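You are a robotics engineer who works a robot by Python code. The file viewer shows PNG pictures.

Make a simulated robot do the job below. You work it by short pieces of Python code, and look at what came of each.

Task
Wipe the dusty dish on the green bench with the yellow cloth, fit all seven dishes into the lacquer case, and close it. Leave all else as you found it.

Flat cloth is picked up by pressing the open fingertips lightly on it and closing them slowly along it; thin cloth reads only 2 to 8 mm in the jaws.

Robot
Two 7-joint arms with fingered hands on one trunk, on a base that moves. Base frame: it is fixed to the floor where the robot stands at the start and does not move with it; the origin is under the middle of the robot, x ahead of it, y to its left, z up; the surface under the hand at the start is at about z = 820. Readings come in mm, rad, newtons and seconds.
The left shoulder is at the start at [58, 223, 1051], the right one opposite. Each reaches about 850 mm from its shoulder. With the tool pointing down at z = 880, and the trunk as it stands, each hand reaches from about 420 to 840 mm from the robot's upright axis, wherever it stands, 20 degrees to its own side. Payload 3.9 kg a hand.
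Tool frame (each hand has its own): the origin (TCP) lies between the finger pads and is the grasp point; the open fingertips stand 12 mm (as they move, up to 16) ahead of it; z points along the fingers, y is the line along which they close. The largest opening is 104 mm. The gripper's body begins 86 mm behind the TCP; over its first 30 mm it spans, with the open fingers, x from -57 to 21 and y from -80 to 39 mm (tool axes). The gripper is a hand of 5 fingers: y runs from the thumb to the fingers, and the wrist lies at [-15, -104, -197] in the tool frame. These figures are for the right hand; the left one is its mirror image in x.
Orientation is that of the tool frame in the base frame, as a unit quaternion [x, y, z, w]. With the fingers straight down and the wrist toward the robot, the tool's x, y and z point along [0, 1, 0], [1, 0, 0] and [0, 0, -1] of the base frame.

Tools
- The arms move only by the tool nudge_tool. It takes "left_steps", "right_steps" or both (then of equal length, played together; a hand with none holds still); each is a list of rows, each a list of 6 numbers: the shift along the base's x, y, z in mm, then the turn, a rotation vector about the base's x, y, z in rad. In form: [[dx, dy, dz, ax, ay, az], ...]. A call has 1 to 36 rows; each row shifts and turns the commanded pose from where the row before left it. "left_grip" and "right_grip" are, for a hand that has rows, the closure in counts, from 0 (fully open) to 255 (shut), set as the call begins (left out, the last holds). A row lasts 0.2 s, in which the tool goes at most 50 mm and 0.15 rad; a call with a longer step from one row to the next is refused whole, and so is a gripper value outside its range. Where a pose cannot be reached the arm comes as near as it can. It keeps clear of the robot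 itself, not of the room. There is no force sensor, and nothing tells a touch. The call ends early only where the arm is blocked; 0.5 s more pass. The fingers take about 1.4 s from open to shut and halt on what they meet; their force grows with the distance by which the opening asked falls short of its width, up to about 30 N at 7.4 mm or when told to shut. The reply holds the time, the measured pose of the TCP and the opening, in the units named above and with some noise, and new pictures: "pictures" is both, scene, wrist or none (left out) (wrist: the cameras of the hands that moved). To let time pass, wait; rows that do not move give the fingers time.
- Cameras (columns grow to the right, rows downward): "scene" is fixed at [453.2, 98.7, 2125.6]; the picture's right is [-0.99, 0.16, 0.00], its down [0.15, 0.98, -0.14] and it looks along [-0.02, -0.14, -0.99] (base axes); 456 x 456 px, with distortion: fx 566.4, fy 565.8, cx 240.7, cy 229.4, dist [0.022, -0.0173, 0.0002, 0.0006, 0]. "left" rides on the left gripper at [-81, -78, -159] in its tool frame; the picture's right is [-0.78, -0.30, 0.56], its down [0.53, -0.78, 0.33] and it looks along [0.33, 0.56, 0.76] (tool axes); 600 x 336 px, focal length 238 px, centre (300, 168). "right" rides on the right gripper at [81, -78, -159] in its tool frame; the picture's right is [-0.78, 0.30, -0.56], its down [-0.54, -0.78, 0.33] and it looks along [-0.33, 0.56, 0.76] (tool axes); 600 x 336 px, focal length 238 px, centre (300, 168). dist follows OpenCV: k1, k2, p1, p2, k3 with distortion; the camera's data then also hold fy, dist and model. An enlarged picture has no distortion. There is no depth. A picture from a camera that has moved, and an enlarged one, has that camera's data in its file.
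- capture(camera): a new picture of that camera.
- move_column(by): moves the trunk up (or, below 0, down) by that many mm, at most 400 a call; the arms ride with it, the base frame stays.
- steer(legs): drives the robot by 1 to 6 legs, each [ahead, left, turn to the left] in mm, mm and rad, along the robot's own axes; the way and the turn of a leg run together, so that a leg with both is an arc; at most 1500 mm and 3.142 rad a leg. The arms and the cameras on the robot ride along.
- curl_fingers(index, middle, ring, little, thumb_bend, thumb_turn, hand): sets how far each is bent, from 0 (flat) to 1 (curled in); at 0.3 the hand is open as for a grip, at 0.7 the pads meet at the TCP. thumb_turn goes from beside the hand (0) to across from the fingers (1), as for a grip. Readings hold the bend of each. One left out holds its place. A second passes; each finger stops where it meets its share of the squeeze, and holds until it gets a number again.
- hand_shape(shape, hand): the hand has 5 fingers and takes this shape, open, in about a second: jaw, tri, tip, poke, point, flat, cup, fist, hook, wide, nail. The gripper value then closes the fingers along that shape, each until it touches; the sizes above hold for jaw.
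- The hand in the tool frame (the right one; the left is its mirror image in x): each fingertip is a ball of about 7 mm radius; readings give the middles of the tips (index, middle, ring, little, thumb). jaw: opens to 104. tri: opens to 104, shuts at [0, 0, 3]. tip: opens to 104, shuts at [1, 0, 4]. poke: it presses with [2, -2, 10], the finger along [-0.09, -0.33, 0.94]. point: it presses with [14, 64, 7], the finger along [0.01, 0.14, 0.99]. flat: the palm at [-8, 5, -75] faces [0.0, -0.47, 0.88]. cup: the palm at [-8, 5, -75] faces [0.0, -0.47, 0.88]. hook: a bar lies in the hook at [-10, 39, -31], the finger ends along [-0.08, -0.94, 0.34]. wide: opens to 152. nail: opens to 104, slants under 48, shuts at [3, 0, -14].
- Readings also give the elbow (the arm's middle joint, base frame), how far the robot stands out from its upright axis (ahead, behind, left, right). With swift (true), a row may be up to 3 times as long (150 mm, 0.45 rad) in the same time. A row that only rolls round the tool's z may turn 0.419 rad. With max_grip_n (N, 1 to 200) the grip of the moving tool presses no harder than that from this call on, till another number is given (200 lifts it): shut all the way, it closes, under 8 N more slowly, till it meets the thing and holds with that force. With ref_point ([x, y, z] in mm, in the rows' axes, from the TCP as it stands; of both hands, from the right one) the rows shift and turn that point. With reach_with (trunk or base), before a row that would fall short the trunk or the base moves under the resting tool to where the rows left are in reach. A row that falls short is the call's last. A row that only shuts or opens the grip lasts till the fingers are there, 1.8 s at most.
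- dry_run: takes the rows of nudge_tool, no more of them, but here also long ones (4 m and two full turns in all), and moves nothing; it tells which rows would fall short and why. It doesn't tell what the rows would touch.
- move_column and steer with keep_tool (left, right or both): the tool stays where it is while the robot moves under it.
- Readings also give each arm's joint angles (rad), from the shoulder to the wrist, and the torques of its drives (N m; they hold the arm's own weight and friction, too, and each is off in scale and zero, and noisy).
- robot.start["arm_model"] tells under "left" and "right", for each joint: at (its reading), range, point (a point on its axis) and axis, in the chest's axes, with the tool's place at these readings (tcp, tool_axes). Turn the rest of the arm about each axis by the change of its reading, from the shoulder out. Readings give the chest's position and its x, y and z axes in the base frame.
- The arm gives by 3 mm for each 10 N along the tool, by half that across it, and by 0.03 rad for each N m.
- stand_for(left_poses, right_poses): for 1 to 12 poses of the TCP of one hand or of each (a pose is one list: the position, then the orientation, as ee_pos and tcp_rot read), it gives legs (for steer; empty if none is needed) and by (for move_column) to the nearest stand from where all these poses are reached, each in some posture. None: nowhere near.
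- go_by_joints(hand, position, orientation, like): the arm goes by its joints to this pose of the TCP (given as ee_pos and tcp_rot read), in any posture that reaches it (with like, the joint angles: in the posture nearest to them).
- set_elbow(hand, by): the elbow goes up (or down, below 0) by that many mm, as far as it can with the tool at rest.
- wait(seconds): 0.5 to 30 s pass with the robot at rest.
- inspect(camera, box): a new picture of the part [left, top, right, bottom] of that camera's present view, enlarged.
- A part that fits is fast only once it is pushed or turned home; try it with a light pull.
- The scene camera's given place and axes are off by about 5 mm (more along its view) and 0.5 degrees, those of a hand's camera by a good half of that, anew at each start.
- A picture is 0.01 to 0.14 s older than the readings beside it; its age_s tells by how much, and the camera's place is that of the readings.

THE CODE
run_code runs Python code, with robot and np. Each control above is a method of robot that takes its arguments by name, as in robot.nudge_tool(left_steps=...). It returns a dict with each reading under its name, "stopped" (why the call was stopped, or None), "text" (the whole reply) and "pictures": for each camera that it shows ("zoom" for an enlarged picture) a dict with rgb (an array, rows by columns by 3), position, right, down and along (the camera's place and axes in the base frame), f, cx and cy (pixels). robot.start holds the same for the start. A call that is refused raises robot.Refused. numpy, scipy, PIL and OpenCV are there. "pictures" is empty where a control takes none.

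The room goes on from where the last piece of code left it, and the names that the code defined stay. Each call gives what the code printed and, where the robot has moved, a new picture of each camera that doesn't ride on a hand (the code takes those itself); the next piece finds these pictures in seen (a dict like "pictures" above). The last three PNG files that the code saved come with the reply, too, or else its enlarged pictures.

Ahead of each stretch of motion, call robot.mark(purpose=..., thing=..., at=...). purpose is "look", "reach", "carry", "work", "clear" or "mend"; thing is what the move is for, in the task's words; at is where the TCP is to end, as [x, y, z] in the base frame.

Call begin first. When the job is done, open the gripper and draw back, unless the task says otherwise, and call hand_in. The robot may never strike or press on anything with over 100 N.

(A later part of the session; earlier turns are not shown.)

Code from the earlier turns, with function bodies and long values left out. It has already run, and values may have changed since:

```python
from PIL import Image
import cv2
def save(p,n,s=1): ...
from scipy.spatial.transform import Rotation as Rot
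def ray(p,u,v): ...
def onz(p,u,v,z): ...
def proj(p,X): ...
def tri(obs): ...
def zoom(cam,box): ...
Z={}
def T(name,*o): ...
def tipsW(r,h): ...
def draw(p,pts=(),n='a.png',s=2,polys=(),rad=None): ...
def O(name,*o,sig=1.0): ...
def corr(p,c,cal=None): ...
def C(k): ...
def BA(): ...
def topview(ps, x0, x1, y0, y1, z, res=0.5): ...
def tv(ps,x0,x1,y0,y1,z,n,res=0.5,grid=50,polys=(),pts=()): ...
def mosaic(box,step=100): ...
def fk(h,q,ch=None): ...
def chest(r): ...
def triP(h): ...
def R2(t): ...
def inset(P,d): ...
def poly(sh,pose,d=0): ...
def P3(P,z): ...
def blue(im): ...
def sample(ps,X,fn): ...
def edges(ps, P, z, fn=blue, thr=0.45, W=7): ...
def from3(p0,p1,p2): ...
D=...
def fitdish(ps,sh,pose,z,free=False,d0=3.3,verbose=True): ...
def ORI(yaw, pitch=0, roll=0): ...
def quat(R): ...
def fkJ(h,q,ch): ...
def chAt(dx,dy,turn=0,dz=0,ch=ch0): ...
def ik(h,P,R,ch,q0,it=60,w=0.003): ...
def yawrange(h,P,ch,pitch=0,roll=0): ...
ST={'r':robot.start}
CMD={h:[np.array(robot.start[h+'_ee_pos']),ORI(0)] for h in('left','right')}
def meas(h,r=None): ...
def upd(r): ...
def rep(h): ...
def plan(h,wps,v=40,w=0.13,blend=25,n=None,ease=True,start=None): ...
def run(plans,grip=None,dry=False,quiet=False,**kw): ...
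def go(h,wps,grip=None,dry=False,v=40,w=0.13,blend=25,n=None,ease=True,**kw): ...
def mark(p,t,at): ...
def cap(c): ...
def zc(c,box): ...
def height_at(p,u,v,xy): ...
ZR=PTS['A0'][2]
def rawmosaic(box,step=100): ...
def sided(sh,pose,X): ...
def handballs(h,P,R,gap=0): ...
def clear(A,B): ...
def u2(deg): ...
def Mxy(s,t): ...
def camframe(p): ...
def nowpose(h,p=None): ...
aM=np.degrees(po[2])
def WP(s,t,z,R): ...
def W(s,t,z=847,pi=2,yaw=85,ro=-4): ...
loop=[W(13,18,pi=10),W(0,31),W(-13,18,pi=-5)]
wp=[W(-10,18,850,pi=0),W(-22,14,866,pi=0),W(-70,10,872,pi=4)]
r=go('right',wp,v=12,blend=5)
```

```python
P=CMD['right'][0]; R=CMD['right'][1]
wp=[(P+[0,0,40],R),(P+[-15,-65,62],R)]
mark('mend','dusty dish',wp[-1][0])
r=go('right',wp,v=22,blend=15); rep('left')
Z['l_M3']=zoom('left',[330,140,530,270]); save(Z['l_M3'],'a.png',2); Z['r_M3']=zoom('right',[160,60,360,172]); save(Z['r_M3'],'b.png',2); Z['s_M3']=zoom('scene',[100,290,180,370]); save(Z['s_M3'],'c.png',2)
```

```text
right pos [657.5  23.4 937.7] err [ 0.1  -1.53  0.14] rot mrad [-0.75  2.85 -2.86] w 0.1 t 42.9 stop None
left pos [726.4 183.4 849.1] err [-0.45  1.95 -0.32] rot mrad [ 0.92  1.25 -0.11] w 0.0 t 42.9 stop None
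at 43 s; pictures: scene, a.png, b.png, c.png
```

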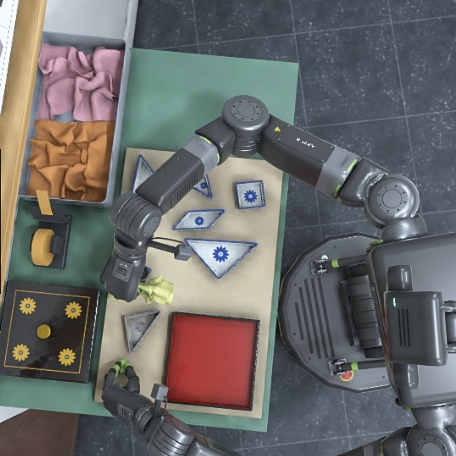

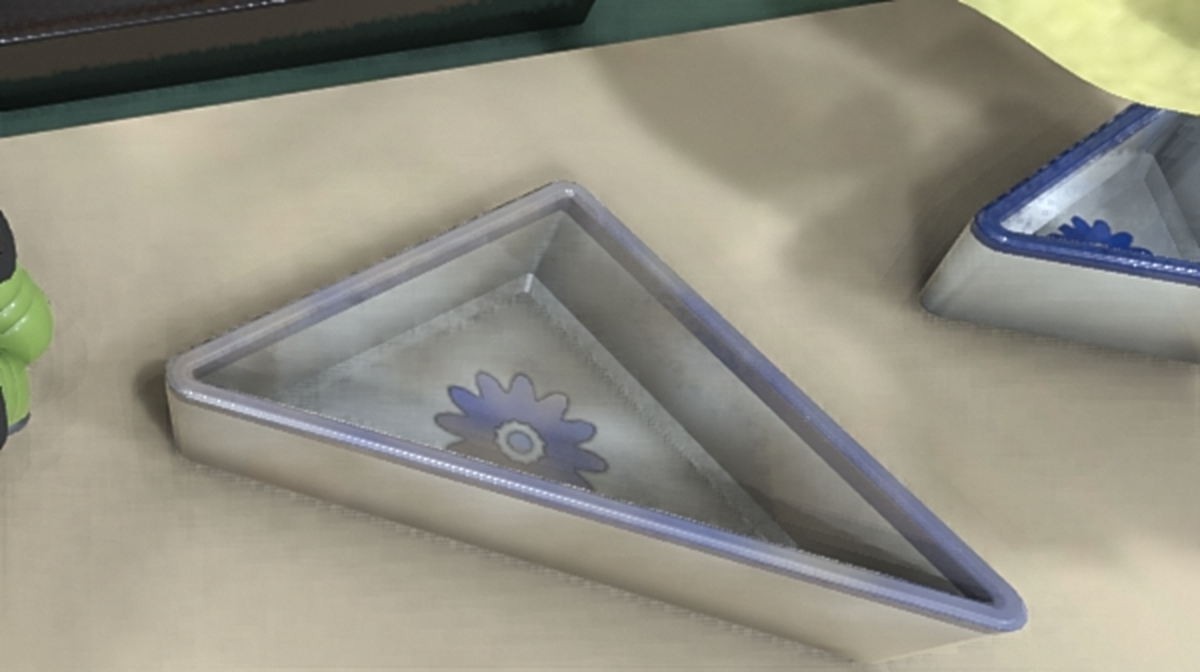

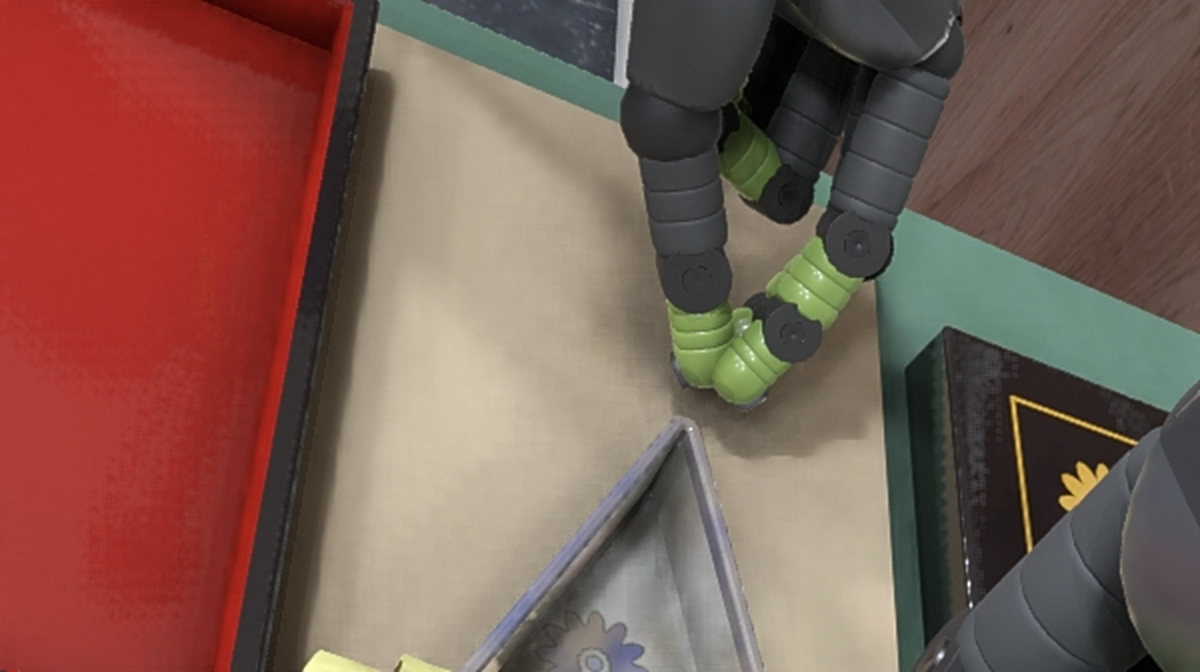

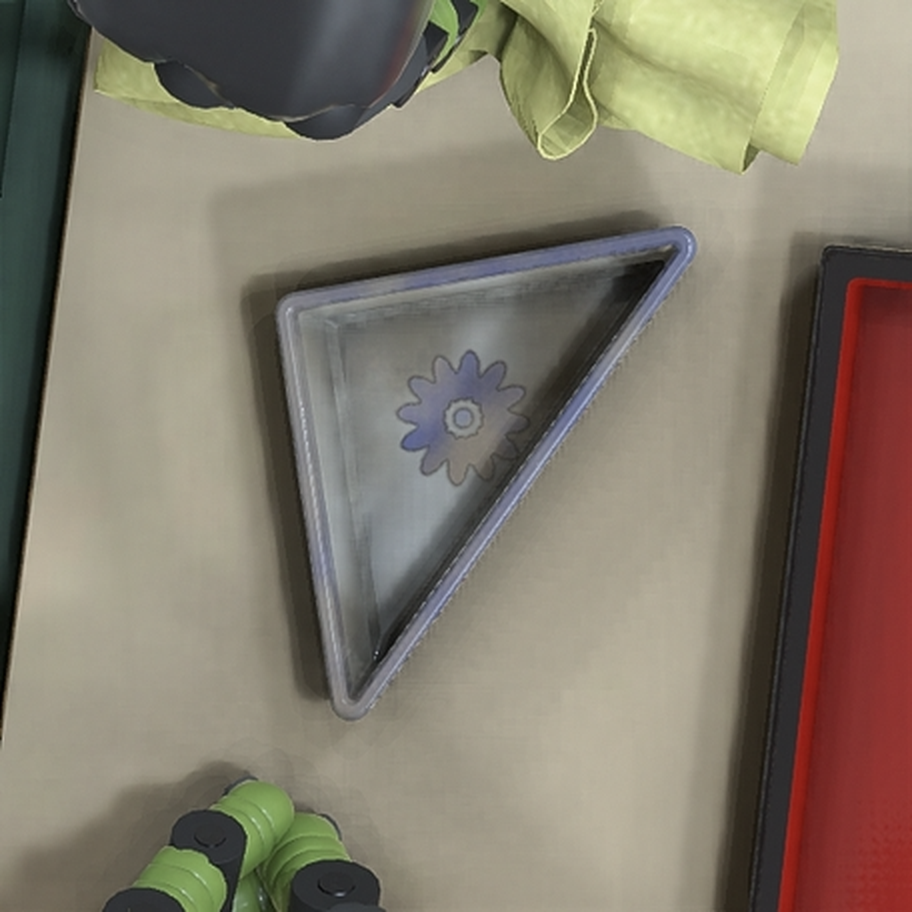

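```python
def dishview(p,po,z,half=70,res=0.25):
    s=np.arange(-half,half,res); t=np.arange(48,-28,-res); T_,S_=np.meshgrid(t,s,indexing='ij')
    XY=np.stack([T_,-S_],-1)@R2(po[2]).T+po[:2]; X=np.concatenate([XY,np.full(T_.shape+(1,),z)],-1)
    q=(proj(p,X)-0.5).astype(np.float32); return cv2.remap(p['rgb'],q[...,0],q[...,1],cv2.INTER_CUBIC)
def Mpose(p,c,fl):
    po=from3(*[onz(p,u/2,v/2,ZR)[:2] for u,v in c]); po[:2]=onz(p,fl[0]/2,fl[1]/2,837.4)[:2]; return po
poM0=Mpose(C('s_dust'),[(265,398),(643,211),(442,776)],(478,454)); poM3=Mpose(C('s_M3'),[(289,305),(680,243),(351,702)],(463,418)); print(poM3[:2],np.degrees(poM3[2]))
D['M']=('M',poM3)
v0=dishview(C('s_dust'),poM0,837.4); v3=dishview(C('s_M3'),poM3,837.4); w0=dishview(C('s_dust'),poM0,ZR); w3=dishview(C('s_M3'),poM3,ZR)
Image.fromarray(np.concatenate([np.concatenate([v0,v3],1),np.concatenate([w0,w3],1)],0)).save('a.png')
def duststat(p,po):
    out=[]
    ang=np.linspace(0,2*np.pi,60,endpoint=False); XY=po[:2]+6*np.c_[np.cos(ang+po[2]),np.sin(ang+po[2])]
    f=lambda X:np.array([sample([p],X,lambda im,k=k:im[...,k].astype(float)) for k in range(3)]).T
    out.append(np.nanmean(f(P3(XY,837.4)),0)); P=poly('M',po,2.5)
    for i in range(3): out.append(np.nanmean(f(P3(P[i]+np.linspace(.12,.88,40)[:,None]*(P[(i+1)%3]-P[i]),ZR-.3)),0))
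    return np.array(out)
print(duststat(C('s_dust'),poM0)); print(duststat(C('s_M3'),poM3))
```

```text
[684.54 104.69] -44.80482347557538
[[114.89 114.26 121.21]
 [150.07 149.16 147.74]
 [129.95 131.44 145.31]
 [119.06 121.08 137.36]]
[[113.24 112.54 122.68]
 [138.05 138.82 142.31]
 [122.36 124.79 142.74]
 [110.17 112.79 132.72]]
at 43 s; pictures: a.png
```

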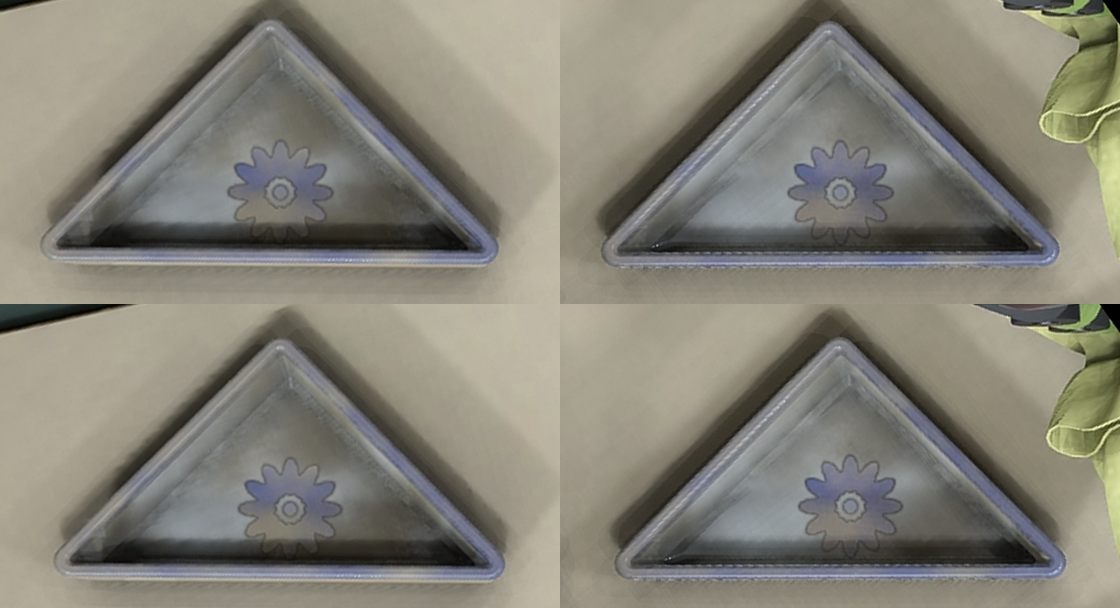

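```python
from scipy.ndimage import gaussian_filter
def rgbat(p,X): return np.array([sample([p],X,lambda im,k=k:gaussian_filter(im[...,k].astype(float),1.0)) for k in range(3)]).T
def flowerring(p,po,r=5.8,z=837.4):
    ang=np.linspace(0,2*np.pi,12,endpoint=False); return rgbat(p,P3(po[:2]+r*np.c_[np.cos(ang+po[2]),np.sin(ang+po[2])],z))
def rimprof(p,po,sh='M',z=None):
    P=poly(sh,po,2.5); return np.concatenate([rgbat(p,P3(P[i]+np.linspace(.1,.9,6)[:,None]*(P[(i+1)%3]-P[i]),(z or ZR)-.3)) for i in range(3)])
bi=lambda c:(c[:,2]-c[:,0])/c.mean(1)
for nm,p,po in(('before',C('s_dust'),poM0),('regrip',C('s_M2'),poM0),('after',C('s_M3'),poM3)):
    print(nm,'flower',bi(flowerring(p,po)),'\n   rim',bi(rimprof(p,po)),'\n   board',rgbat(p,np.array([[765,200,832.],[750,70,832],[665,150,832]])).round(0).tolist())
print('clean',bi(flowerring(C('s_A'),D['A'][1],9)),flowerring(C('s_A'),D['A'][1],9).mean(0),bi(rimprof(C('s_A'),D['A'][1],'L')))
print(flowerring(C('s_dust'),poM0).round(0).tolist()); print(flowerring(C('s_M3'),poM3).round(0).tolist())
```

```text
before flower [ 0.14  0.17  0.27  0.05 -0.13 -0.14 -0.13 -0.08  0.02  0.17  0.25  0.13] 
   rim [-0.06 -0.03 -0.05  0.08 -0.05 -0.05  0.05  0.19  0.14  0.15  0.02  0.2
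  0.19  0.15  0.15  0.13 -0.01  0.05] 
   board [[177.0, 169.0, 150.0], [193.0, 186.0, 167.0], [184.0, 177.0, 159.0]]
regrip flower [ 0.13  0.16  0.25  0.06 -0.12 -0.14 -0.13 -0.07  0.02  0.18  0.24  0.12] 
   rim [-0.06 -0.03 -0.06  0.08 -0.06 -0.06  0.01  0.19  0.13  0.14  0.02  0.19
  0.18  0.14  0.14  0.13 -0.02  0.03] 
   board [[136.0, 129.0, 113.0], [187.0, 182.0, 163.0], [177.0, 170.0, 152.0]]
after flower [ 0.16  0.2   0.29  0.09 -0.08 -0.11 -0.1  -0.05  0.03  0.18  0.24  0.15] 
   rim [ 0.01  0.02  0.    0.1  -0.01 -0.02  0.06  0.2   0.17  0.22  0.08  0.26
  0.26  0.21  0.2   0.15  0.02  0.09] 
   board [[nan, nan, nan], [167.0, 162.0, 145.0], [173.0, 167.0, 149.0]]
clean [1.16 1.21 1.25 1.24 1.23 1.24 1.25 1.24 1.24 1.23 1.23 1.22] [ 40.07  65.98 141.53] [1.   0.95 0.96 0.92 0.97 1.   0.94 0.87 0.88 0.93 0.93 0.98 0.95 0.97
 0.91 0.91 0.89 0.94]
[[115.0, 116.0, 132.0], [114.0, 115.0, 135.0], [102.0, 106.0, 132.0], [110.0, 111.0, 115.0], [128.0, 124.0, 113.0], [130.0, 126.0, 113.0], [129.0, 124.0, 113.0], [122.0, 118.0, 112.0], [112.0, 111.0, 114.0], [98.0, 99.0, 116.0], [101.0, 105.0, 130.0], [117.0, 118.0, 133.0]]
[[117.0, 118.0, 137.0], [115.0, 117.0, 140.0], [97.0, 101.0, 129.0], [109.0, 110.0, 119.0], [128.0, 124.0, 118.0], [130.0, 126.0, 117.0], [130.0, 126.0, 118.0], [122.0, 119.0, 116.0], [109.0, 107.0, 113.0], [95.0, 96.0, 113.0], [94.0, 96.0, 119.0], [115.0, 116.0, 133.0]]
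at 43 s; pictures: none, as the robot has not moved
```

```python
print(ST['r']['left_fingertips'])
def pinch(sh,pose,i,along=0,depth=7,zrim=None,thumb_in=True,pitch=0,roll=0,out=0):
    P=poly(sh,pose,2.5+0.125*depth); a,b=P[i],P[(i+1)%len(P)]; e=(b-a)/np.linalg.norm(b-a); no=np.array([e[1],-e[0]])
    c=(a+b)/2+along*e+out*no; yaw=np.degrees(np.arctan2(no[1],no[0]))+(0 if thumb_in else 180)
    R=ORI(yaw,pitch,roll); return np.r_[c,(zrim or ZR)-depth]-R@[0,0,3.3],R
aM=np.degrees(D['M'][1][2])
PL,RL=pinch('M',D['M'][1],0,along=9,depth=8.5,pitch=0,roll=30); print(PL,PL+RL@[0,0,3.3])
LB=handballs('left',PL,RL,3)
for yaw,pi,ro in[(90,2,-4),(90,12,0),(90,20,0),(100,12,0),(75,15,-10),(60,15,-15)]:
    print(yaw,pi,ro,[clear(handballs('right',*W(s,t,847,pi,yaw,ro)),LB)[0] for s,t in[(-15,17),(-5,28),(0,17),(5,17)]])
run({'left':plan('left',[(PL+[0,0,35],RL),(PL,RL)]),'right':plan('right',[W(-8,20,885,12,90,0),W(-8,20,847,12,90,0),W(0,17,847,12,90,0)])},dry=True);
```

```text
[[-9.1, 4.4, 3.7], [9.1, 2.8, 4.2], [25.1, -5.1, -64.6], [36.5, -6.2, -70.0], [-1.2, -1.8, 1.3]]
[710.9  127.91 850.86] [710.9  126.26 848.  ]
90 2 -4 [np.float64(1.3), np.float64(1.6), np.float64(-8.0), np.float64(-11.3)]
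90 12 0 [np.float64(4.9), np.float64(4.1), np.float64(-6.6), np.float64(-9.5)]
90 20 0 [np.float64(9.0), np.float64(5.7), np.float64(-3.6), np.float64(-7.4)]
100 12 0 [np.float64(2.9), np.float64(3.4), np.float64(-7.3), np.float64(-11.0)]
75 15 -10 [np.float64(10.7), np.float64(6.6), np.float64(-2.7), np.float64(-6.9)]
60 15 -15 [np.float64(13.4), np.float64(7.8), np.float64(0.2), np.float64(-4.7)]
6 rows: every row is in reach
left fingertips at the last pose, as now bent (base frame): [[715.0, 120.0, 853.0], [713.0, 135.0, 844.0], [705.0, 184.0, 896.0], [704.0, 196.0, 894.0], [708.0, 128.0, 851.0]]
right fingertips at the last pose, as now bent (base frame): [[686.0, 113.0, 848.0], [680.0, 92.0, 908.0], [689.0, 79.0, 914.0], [696.0, 69.0, 918.0], [677.0, 101.0, 846.0]]
at 43 s; pictures: scene
```

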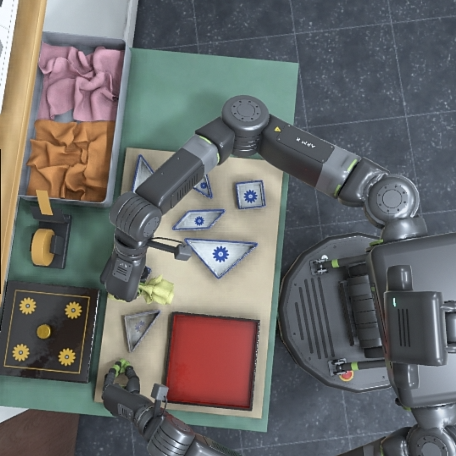

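```python
def cradle(po,c=29,g=13.5,roll=34,phi=30):
    aM=np.degrees(po[2]); tip=poly('M',po,0)[1]; b=u2(aM-67.5); n=u2(aM+22.5)
    mid=np.r_[tip+c*b,ZR-1.5+8.5*np.cos(np.radians(phi))]; lat=c*np.tan(np.pi/8)+(8.5*np.sin(np.radians(phi))-2.5)/np.cos(np.pi/8)
    th=np.array([0.3,-g-1,3.0]); ix=np.array([-9,g,4.2]); l=(ix-th)/np.linalg.norm(ix-th)
    R=ORI(aM+22.5,0,roll); v=R@l; n3=np.r_[n,0]; ax=np.cross(v,n3); R=Rot.from_rotvec(ax/np.linalg.norm(ax)*np.arccos(v@n3)).as_matrix()@R
    return mid-R@((th+ix)/2),R,2*lat,np.linalg.norm(ix-th),mid
PL,RL,need,have,mid=cradle(D['M'][1],g=12.5); print(PL,need,have,RL)
LB=handballs('left',PL,RL,12); print('lowest',(LB[:,2]-LB[:,3]).min())
for yaw,pi,ro in[(85,2,-4),(90,12,0),(90,20,0),(75,15,-10)]:
    print(yaw,pi,ro,[float(clear(handballs('right',*W(s,t,847,pi,yaw,ro)),LB)[0]) for s,t in[(-15,17),(0,30),(0,17),(12,17)]])
run({'left':plan('left',[(PL+[0,0,20],RL),(PL,RL)]),'right':plan('right',[W(-8,20,885,12,90,0),W(-8,20,847,12,90,0),W(12,17,847,12,90,0)])},dry=True)
mark('mend','dusty dish',PL)
r=go('left',[(CMD['left'][0]+[-5,-8,22],None),(PL+[0,0,10],RL)],grip=228,v=15,w=0.1,blend=10,max_grip_n=30)
print(r['left_fingertips'],r['left_elbow'],nowpose('left')[0]-CMD['left'][0])
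Pn,Rn=nowpose('left'); tp=np.array(r['left_fingertips'])@Rn.T+Pn
for t in tp[[0,1,4]]: print(t,sided(*D['M'],t))
draw(zc('scene',[100,290,180,370]),tp[[0,1,4]],'a.png',rad=7,polys=[P3(poly(*D['M'],1),ZR-1)]); draw(zc('left',[230,110,470,260]),tp[[0,1,4]],'b.png',rad=7,polys=[P3(poly(*D['M'],1),ZR-1)])
```

```text
[704.36 143.5  862.96] 27.812759318662888 27.639283637605374 [[-0.02  0.99 -0.17]
 [ 0.85 -0.08 -0.53]
 [-0.53 -0.15 -0.83]]
lowest 852.8526093245844
85 2 -4 [12.7, 7.2, 3.2, -2.1]
90 12 0 [16.1, 11.9, 3.9, -1.8]
90 20 0 [19.3, 15.5, 6.8, -0.7]
75 15 -10 [21.0, 15.0, 9.6, 2.5]
6 rows: every row is in reach
left fingertips at the last pose, as now bent (base frame): [[708.0, 135.0, 865.0], [706.0, 150.0, 856.0], [710.0, 201.0, 906.0], [709.0, 214.0, 904.0], [702.0, 143.0, 863.0]]
right fingertips at the last pose, as now bent (base frame): [[694.0, 122.0, 848.0], [689.0, 101.0, 908.0], [698.0, 87.0, 914.0], [705.0, 77.0, 919.0], [686.0, 109.0, 846.0]]
left pos [704.8 146.5 874.2] err [0.44 3.   1.24] rot mrad [ 3.89  0.17 -0.22] w 10.5 t 45.1 stop None
[[-9.0, 11.6, 4.3], [9.2, 13.0, 4.2], [24.6, -6.8, -56.1], [36.0, -8.8, -61.4], [-0.4, -13.8, 3.1]] [432.1, 456.4, 913.2] [ 1.24  2.1  -0.4 ]
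[716.43 134.82 871.98] [-2.   22.61 60.02]
[717.53 150.18 862.16] [-3.14 12.57 75.37]
[691.48 144.71 872.32] [22.92 -2.06 69.99]
at 45 s; pictures: scene, a.png, b.png
```

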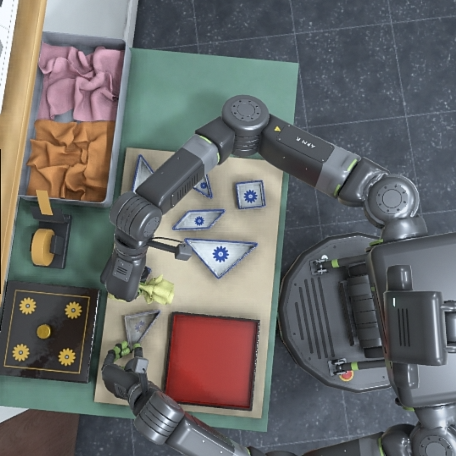

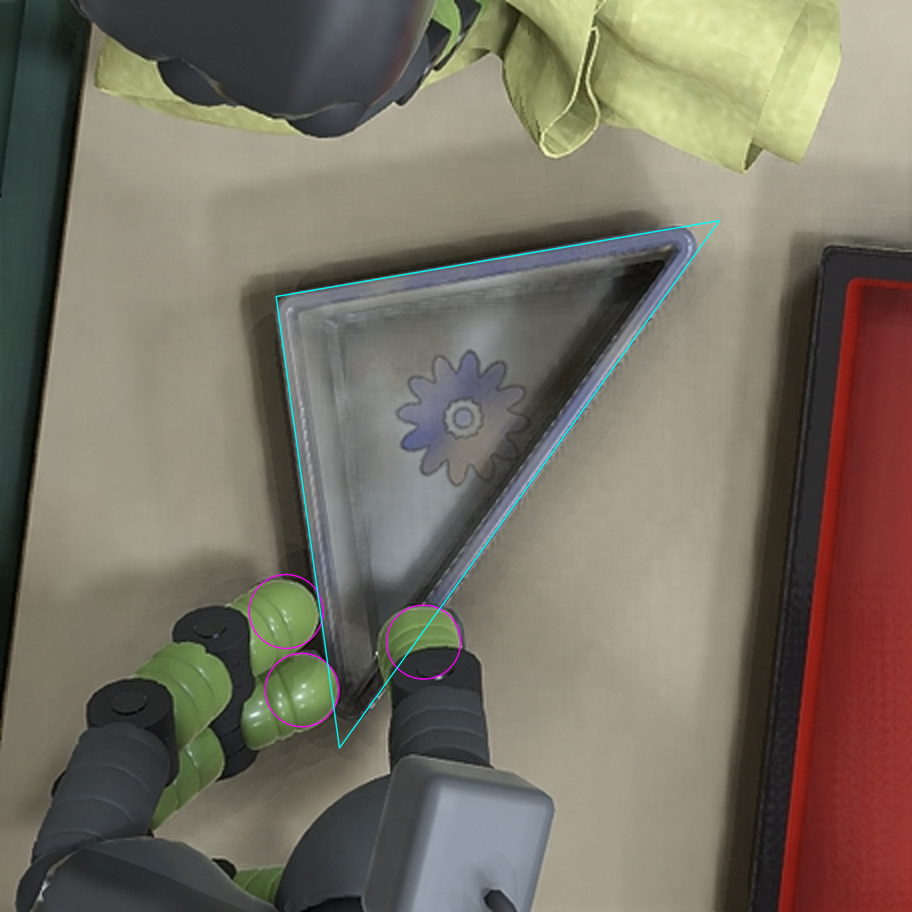

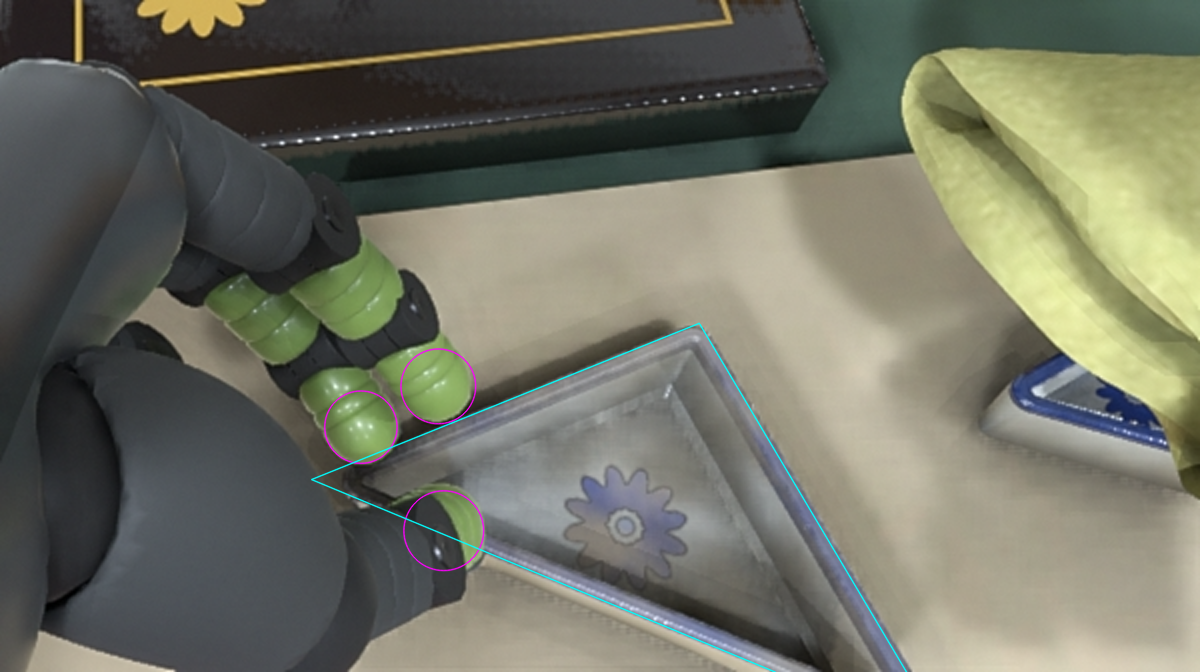

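```python
print(ST['r']['left_bend'])
r=upd(robot.curl_fingers(middle=0.55,hand='left')); print(r['left_fingertips'],r['left_bend'])
Pn,Rn=nowpose('left'); tp=np.array(r['left_fingertips'])@Rn.T+Pn
for t in tp[[0,1,4]]: print(t,sided(*D['M'],t))
tgt=PL+[0,-0.5,-3.2]
r=go('left',[(tgt,RL)],v=5)
Pn,Rn=nowpose('left'); tp=np.array(r['left_fingertips'])@Rn.T+Pn; print(Pn-tgt)
for t in tp[[0,1,4]]: print(t,sided(*D['M'],t))
draw(zc('scene',[100,290,180,370]),tp[[0,1,4]],'a.png',rad=7,polys=[P3(poly(*D['M'],1),ZR-1)]); draw(zc('left',[230,110,470,260]),tp[[0,1,4]],'b.png',rad=7,polys=[P3(poly(*D['M'],1),ZR-1)]);save(zoom('right',[160,60,360,172]),'c.png',2)
```

```text
[0.66, 0.66, 0.95, 0.96, 0.66, 1.0]
[[-9.0, 11.6, 4.3], [11.0, 27.9, 3.8], [24.6, -6.8, -56.1], [36.0, -8.8, -61.4], [-0.4, -13.8, 3.1]] [0.66, 0.55, 0.95, 0.96, 0.66, 1.0]
[716.41 134.82 871.82] [-1.98 22.6  60.02]
[732.24 150.74 859.08] [-17.86  22.61  75.88]
[691.46 144.72 872.15] [22.94 -2.08 70.01]
left pos [704.5 145.9 863.3] err [0.14 2.9  3.54] rot mrad [1.18 0.21 0.02] w 12.0 t 47.1 stop None
[-0.12  2.65  1.95]
[715.08 134.88 861.2 ] [-0.65 21.61 60.09]
[730.93 150.8  848.5 ] [-16.55  21.64  75.95]
[690.12 144.75 861.42] [24.28 -3.06 70.04]
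at 47 s; pictures: scene, a.png, b.png, c.png
```

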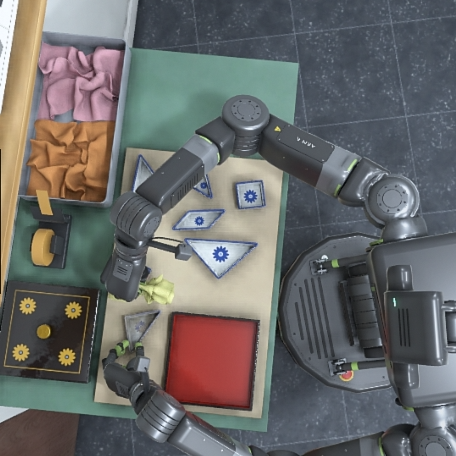

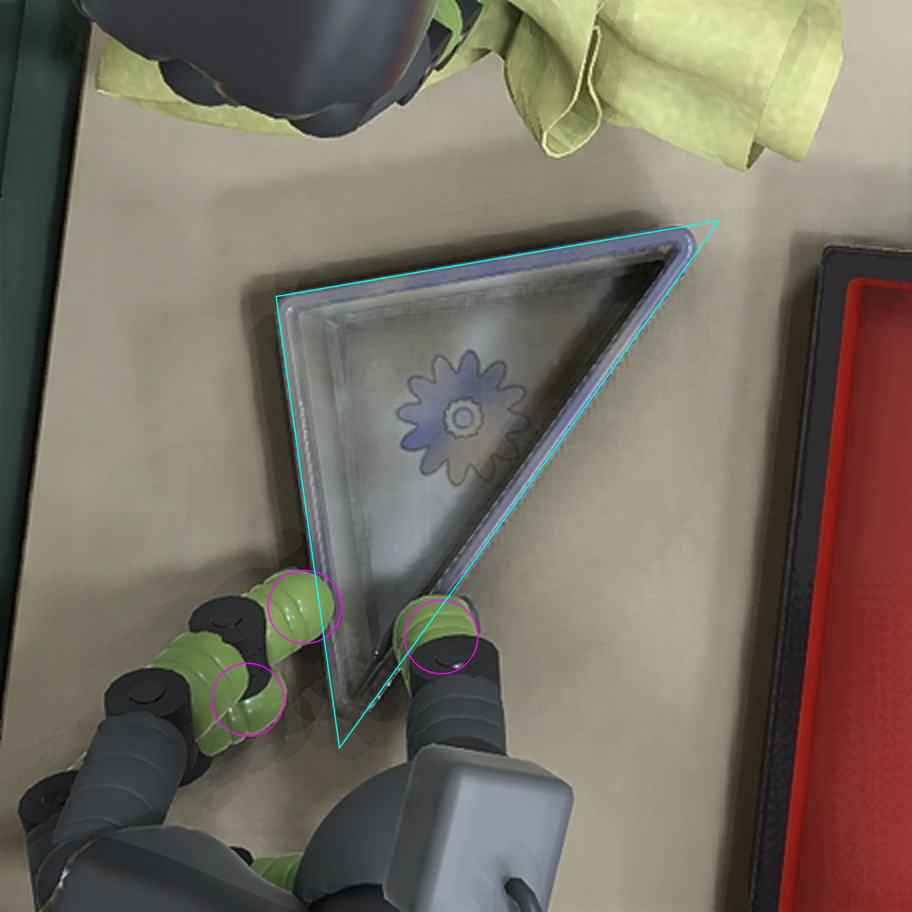

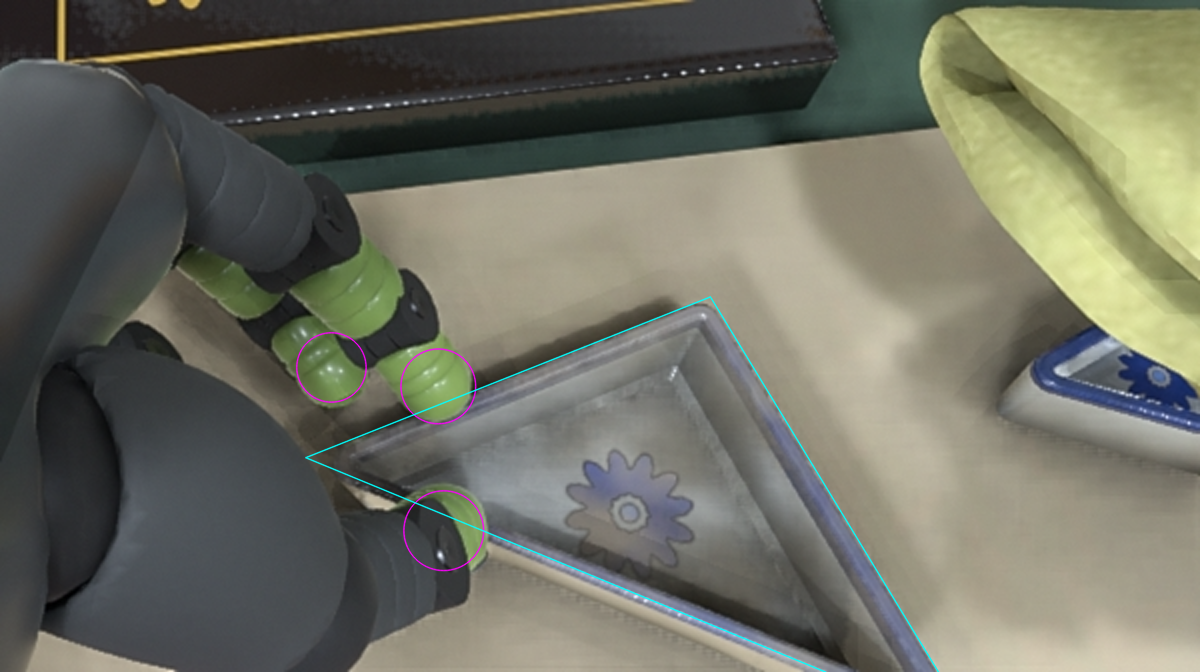

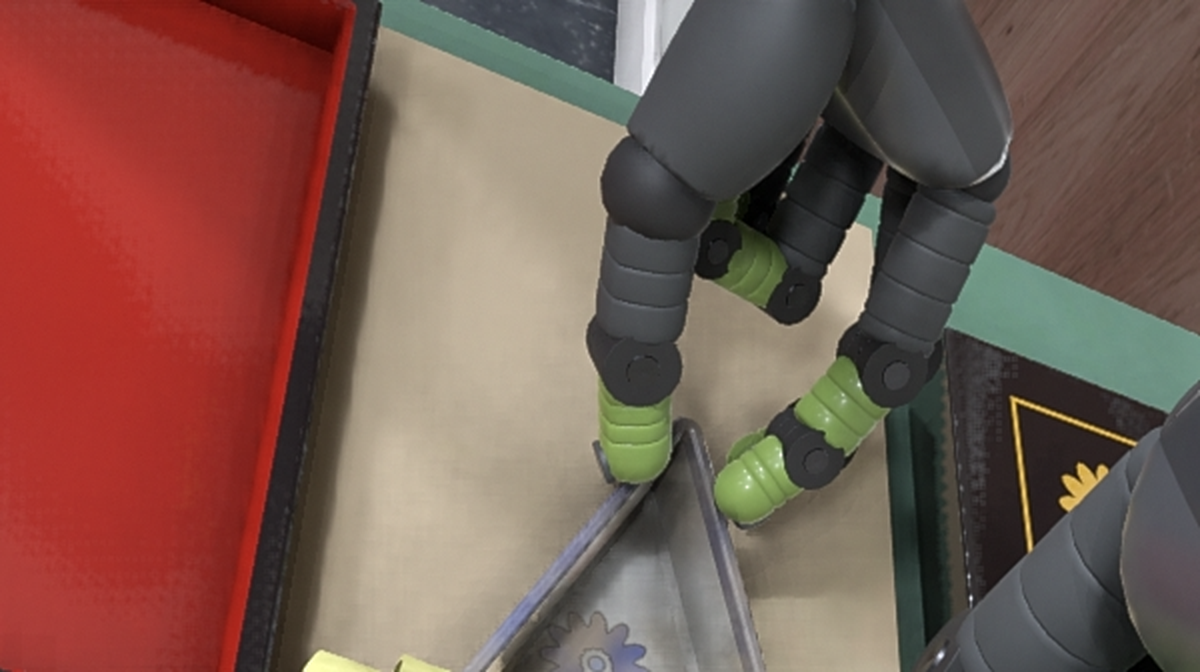

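```python
mark('work','dusty dish',W(0,22)[0])
wp=[W(-6,22,900,5,82,-6),W(-2,23,870,5,82,-6),W(-2,23,846,5,82,-6)]
pr=plan('right',wp,v=16,blend=12); pl=plan('left',[(CMD['left'][0]+[0,0,-1.5],None)],n=4)
r=run({'right':pr,'left':pl}); print(r['right_elbow'])
loop=[W(11,18,846,13,80,-8),W(0,31,846,5,82,-6),W(-14,18,846,-4,84,-4)]
r=go('right',loop*4+[W(-4,20,846,2,84,-4)],v=9,blend=2); rep('left'); print(r['left_fingertips'])
p=zc('left',[230,110,470,260]); draw(p,[],'a.png',polys=[P3(poly(*D['M'],1),ZR-1)]); save(zoom('right',[130,100,450,300]),'b.png',2); save(zoom('scene',[100,290,180,370]),'c.png',2)
```

```text
right pos [686.8 102.6 853.3] err [-1.04 -0.33  3.72] rot mrad [ 0.91 -1.27 -3.17] w 0.1 t 49.6 stop None
left pos [704.5 146.1 862.9] err [0.14 3.1  4.64] rot mrad [-2.08 -2.73 -0.34] w 12.2 t 49.6 stop None
[409.6, -218.0, 972.9]
right pos [685.6 102.8 852.5] err [ 1.26 -1.15  3.05] rot mrad [-0.57  2.58 -5.91] w 0.1 t 55.5 stop None
left pos [704.6 146.  862.8] err [0.24 3.   4.54] rot mrad [-2.04 -0.02 -1.12] w 12.9 t 55.5 stop None
[[-8.8, 13.6, 3.5], [11.0, 27.9, 3.8], [24.6, -6.8, -56.1], [36.0, -8.8, -61.4], [0.4, -13.8, 2.7]]
at 56 s; pictures: scene, a.png, b.png, c.png
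```

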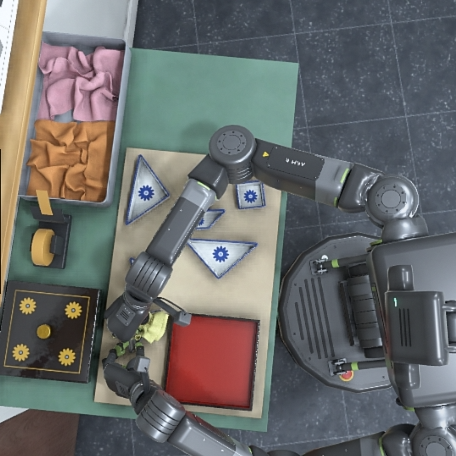

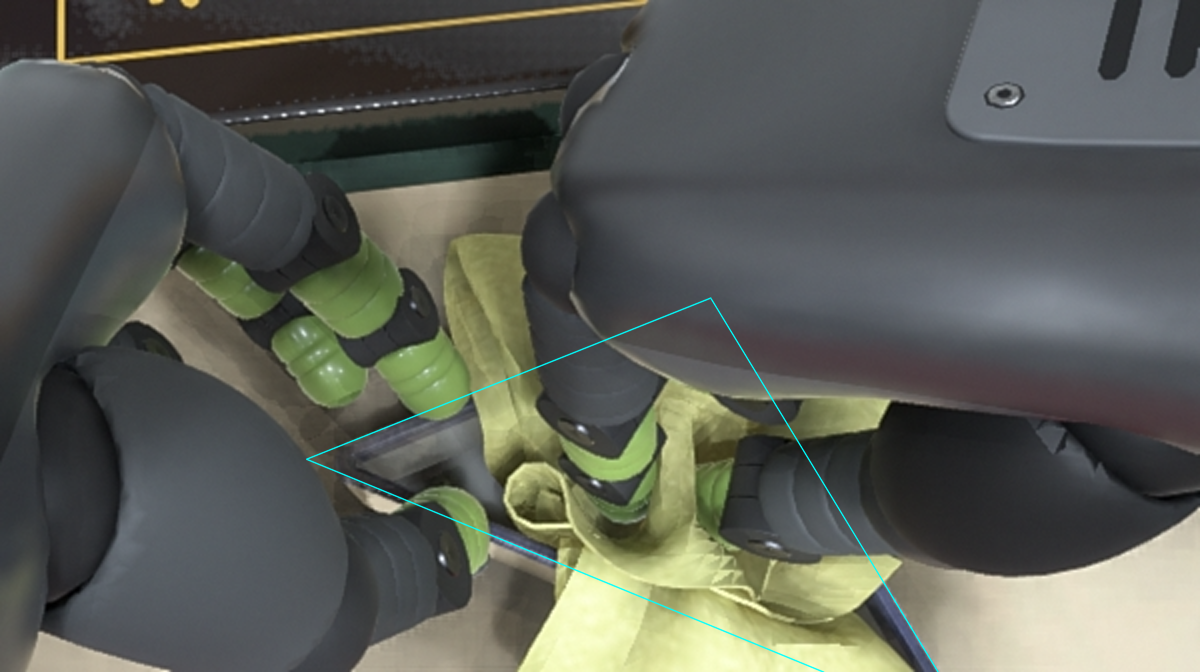

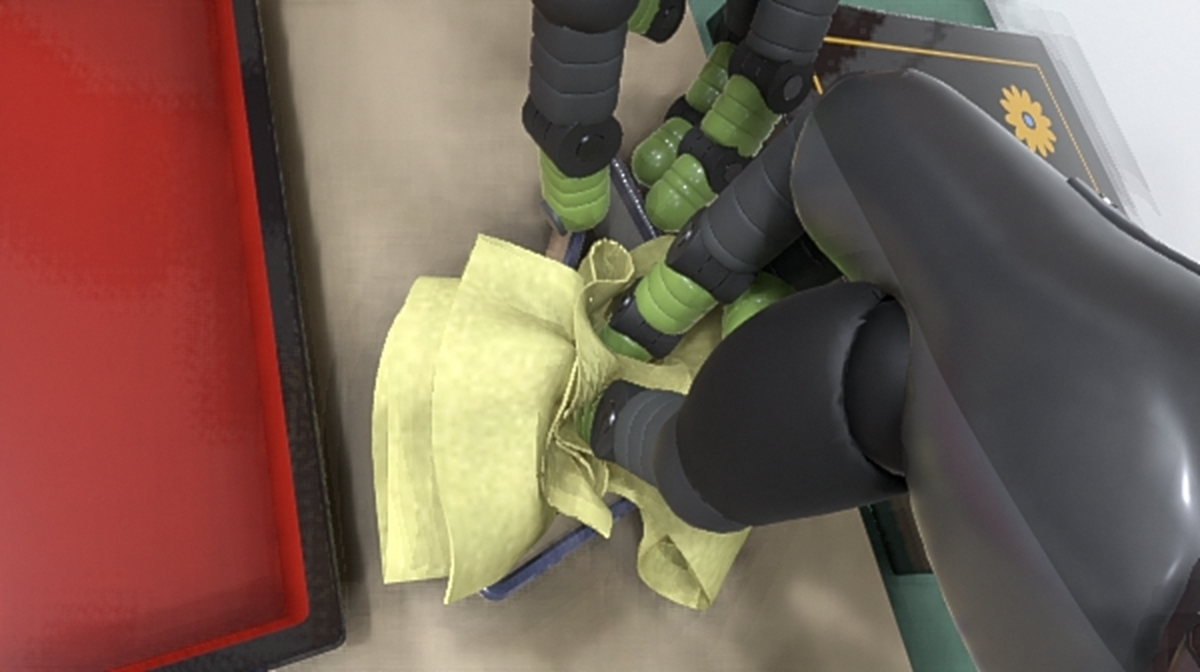

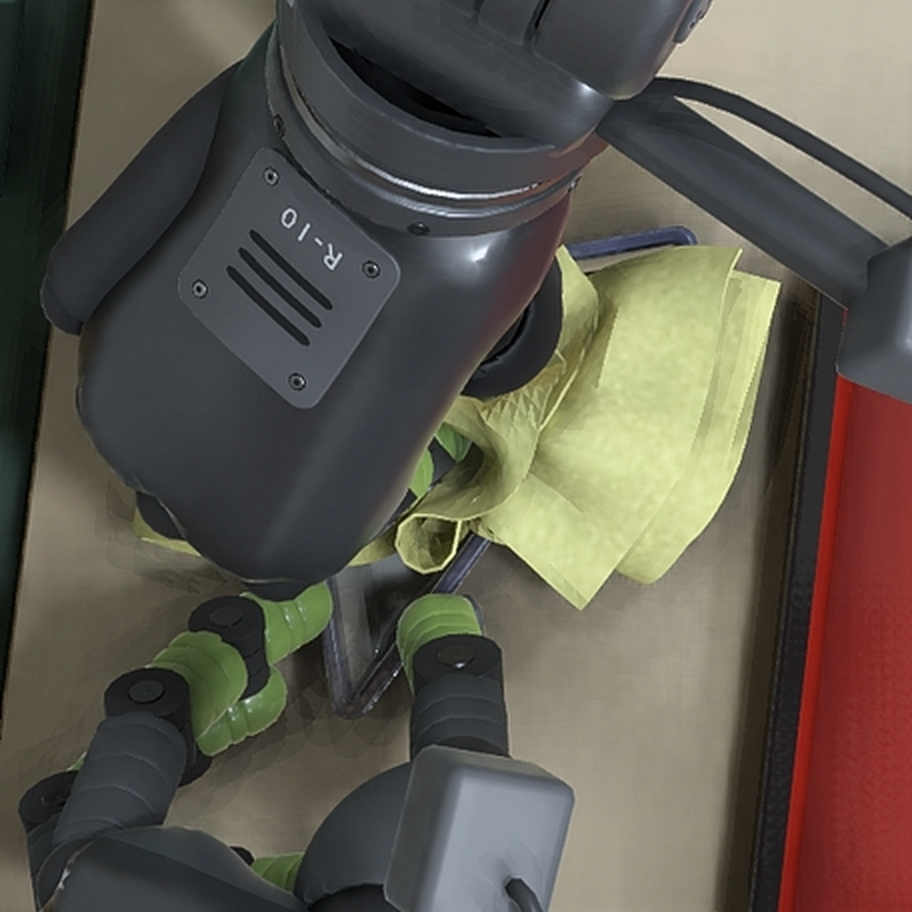

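```python
def rimchk():
    p=zc('scene',[100,290,180,370]); c=rimprof(p,D['M'][1]); print('rim',bi(c)[[3,4,5,6,8,12,13,14]],c[[4,5,12,13]].round(0).tolist()); return p
rimchk(); print(bi(rimprof(C('s_M3'),poM3))[[3,4,5,6,8,12,13,14]])
```

```text
rim [ 0.15 -0.18  0.03 -0.05 -0.34  0.4   0.33 -0.24] [[102.0, 121.0, 84.0], [78.0, 76.0, 80.0], [57.0, 63.0, 84.0], [75.0, 81.0, 104.0]]
[ 0.1  -0.01 -0.02  0.06  0.17  0.26  0.21  0.2 ]
at 56 s; pictures: 182_zoom.png
```

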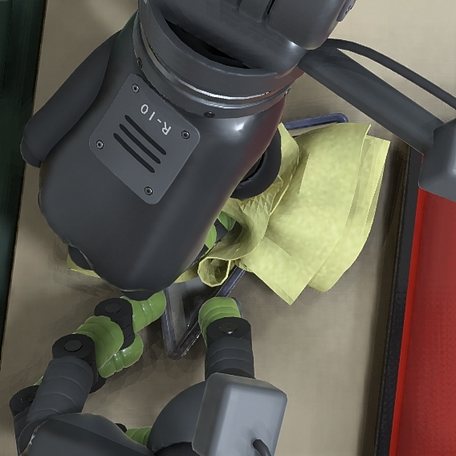

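```python
loop=[W(12,17,846,14,80,-8),W(0,33,846,5,82,-6),W(-17,17,846,-6,86,-4)]
r=go('right',loop*5+[W(-4,20,846,2,84,-4)],v=11,blend=1.5); rep('left'); print(r['left_fingertips'],r['right_fingertips'])
p=rimchk(); save(p,'c.png',2)
p=zc('left',[230,110,470,260]); draw(p,[],'a.png',polys=[P3(poly(*D['M'],1),ZR-1)])
```

```text
right pos [684.9 104.9 850.7] err [0.56 0.95 1.25] rot mrad [ 0.48 -0.21 -2.41] w 0.1 t 63.2 stop None
left pos [705.2 146.5 862.7] err [0.84 3.5  4.44] rot mrad [ 0.94 -0.57 -2.69] w 14.3 t 63.2 stop None
[[-8.8, 13.6, 3.5], [11.0, 27.9, 3.8], [24.6, -6.8, -56.1], [36.0, -8.8, -61.4], [0.9, -15.2, 3.9]] [[1.5, 4.7, 3.6], [-8.7, -1.8, -59.1], [-24.8, -4.0, -65.4], [-36.8, -4.1, -69.7], [-2.6, -10.0, 2.8]]
rim [ 0.14 -0.11  0.15  0.08 -0.31  0.53  0.49 -0.15] [[94.0, 108.0, 83.0], [68.0, 68.0, 79.0], [60.0, 69.0, 101.0], [67.0, 75.0, 107.0]]
at 63 s; pictures: scene, c.png, a.png
```

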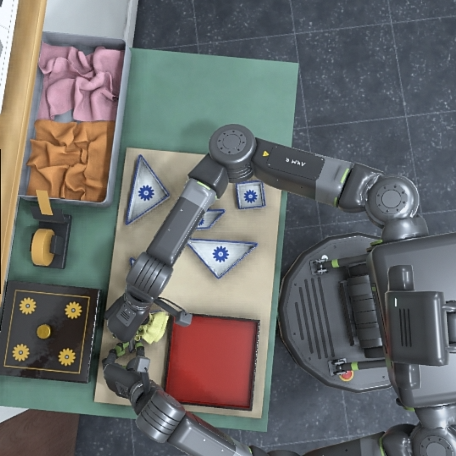

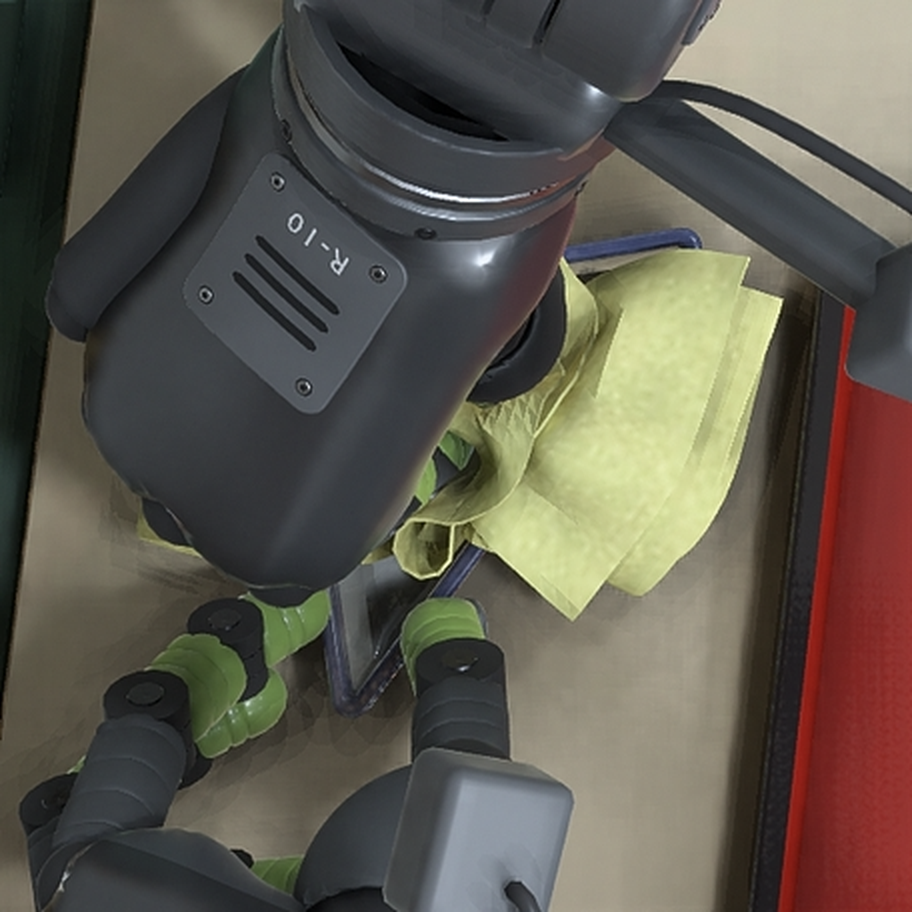

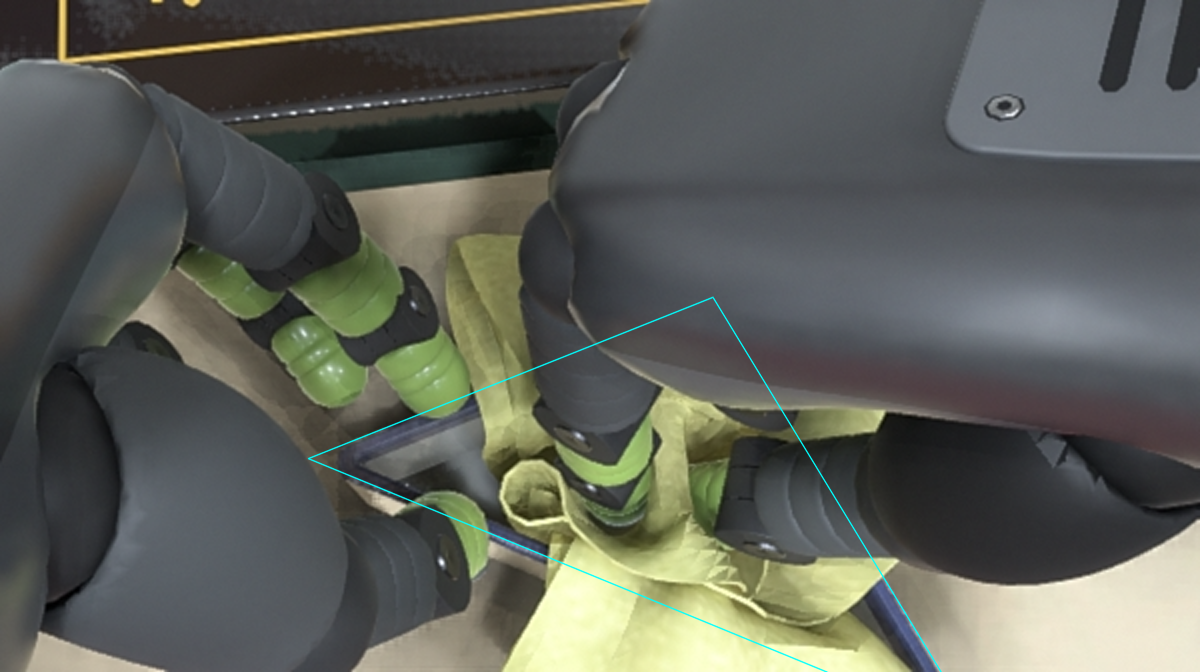

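```python
loop=[W(-17,17,845,-6,90,-4),W(0,33,845,5,82,-6),W(12,17,845,14,76,-8)]
r=go('right',loop*5+[W(-4,20,845,2,84,-4)],v=11,w=0.14,blend=1.5); rep('left'); print(r['left_fingertips'],r['right_fingertips'])
p=rimchk(); save(p,'c.png',2)
```

```text
Traceback (most recent call last):
  File "code54", line 3, in <module>
    r=go('right',loop*5+[W(-4,20,845,2,84,-4)],v=11,w=0.14,blend=1.5); rep('left'); print(r['left_fingertips'],r['right_fingertips'])
  File "code16", line 48, in go
    return run({h:plan(h,wps,v,w,blend,n,ease)},None if grip is None else {h:grip},dry,**kw)
  File "code16", line 41, in run
    r=upd(robot.nudge_tool(**a,**kw))
          ~~~~~~~~~~~~~~~~^^^^^^^^^^
Refused: the rows must be a list of 1 to 36 entries
at 63 s; pictures: none, as the robot has not moved
```

```python
loop=[W(-17,17,845,-5,86,-4),W(0,33,845,5,82,-6),W(12,17,845,13,79,-8)]
pl=plan('right',loop*5+[W(-4,20,845,2,84,-4)],v=11.5,w=0.14,blend=1.5); print(len(pl[0]))
r=run({'right':pl}); rep('left'); print(r['left_fingertips'],r['right_fingertips'])
p=rimchk(); save(p,'c.png',2)
```

```text
33
right pos [684.4 104.4 851.3] err [0.06 0.45 2.85] rot mrad [ 2.33 -5.47 -4.43] w 0.1 t 70.2 stop None
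left pos [705.4 146.6 862.4] err [1.04 3.6  4.14] rot mrad [-1.53  0.25  0.25] w 14.7 t 70.2 stop None
[[-8.8, 13.6, 3.5], [11.0, 27.9, 3.8], [24.6, -6.8, -56.1], [36.0, -8.8, -61.4], [0.9, -15.2, 3.9]] [[1.5, 4.7, 3.6], [-8.7, -1.8, -59.1], [-24.8, -4.0, -65.4], [-36.8, -4.1, -69.7], [-2.6, -10.0, 2.8]]
rim [ 0.15  0.04  0.61  0.37 -0.3   0.97  0.98 -0.06] [[77.0, 92.0, 81.0], [46.0, 53.0, 83.0], [38.0, 53.0, 99.0], [41.0, 59.0, 110.0]]
at 70 s; pictures: scene, c.png
```

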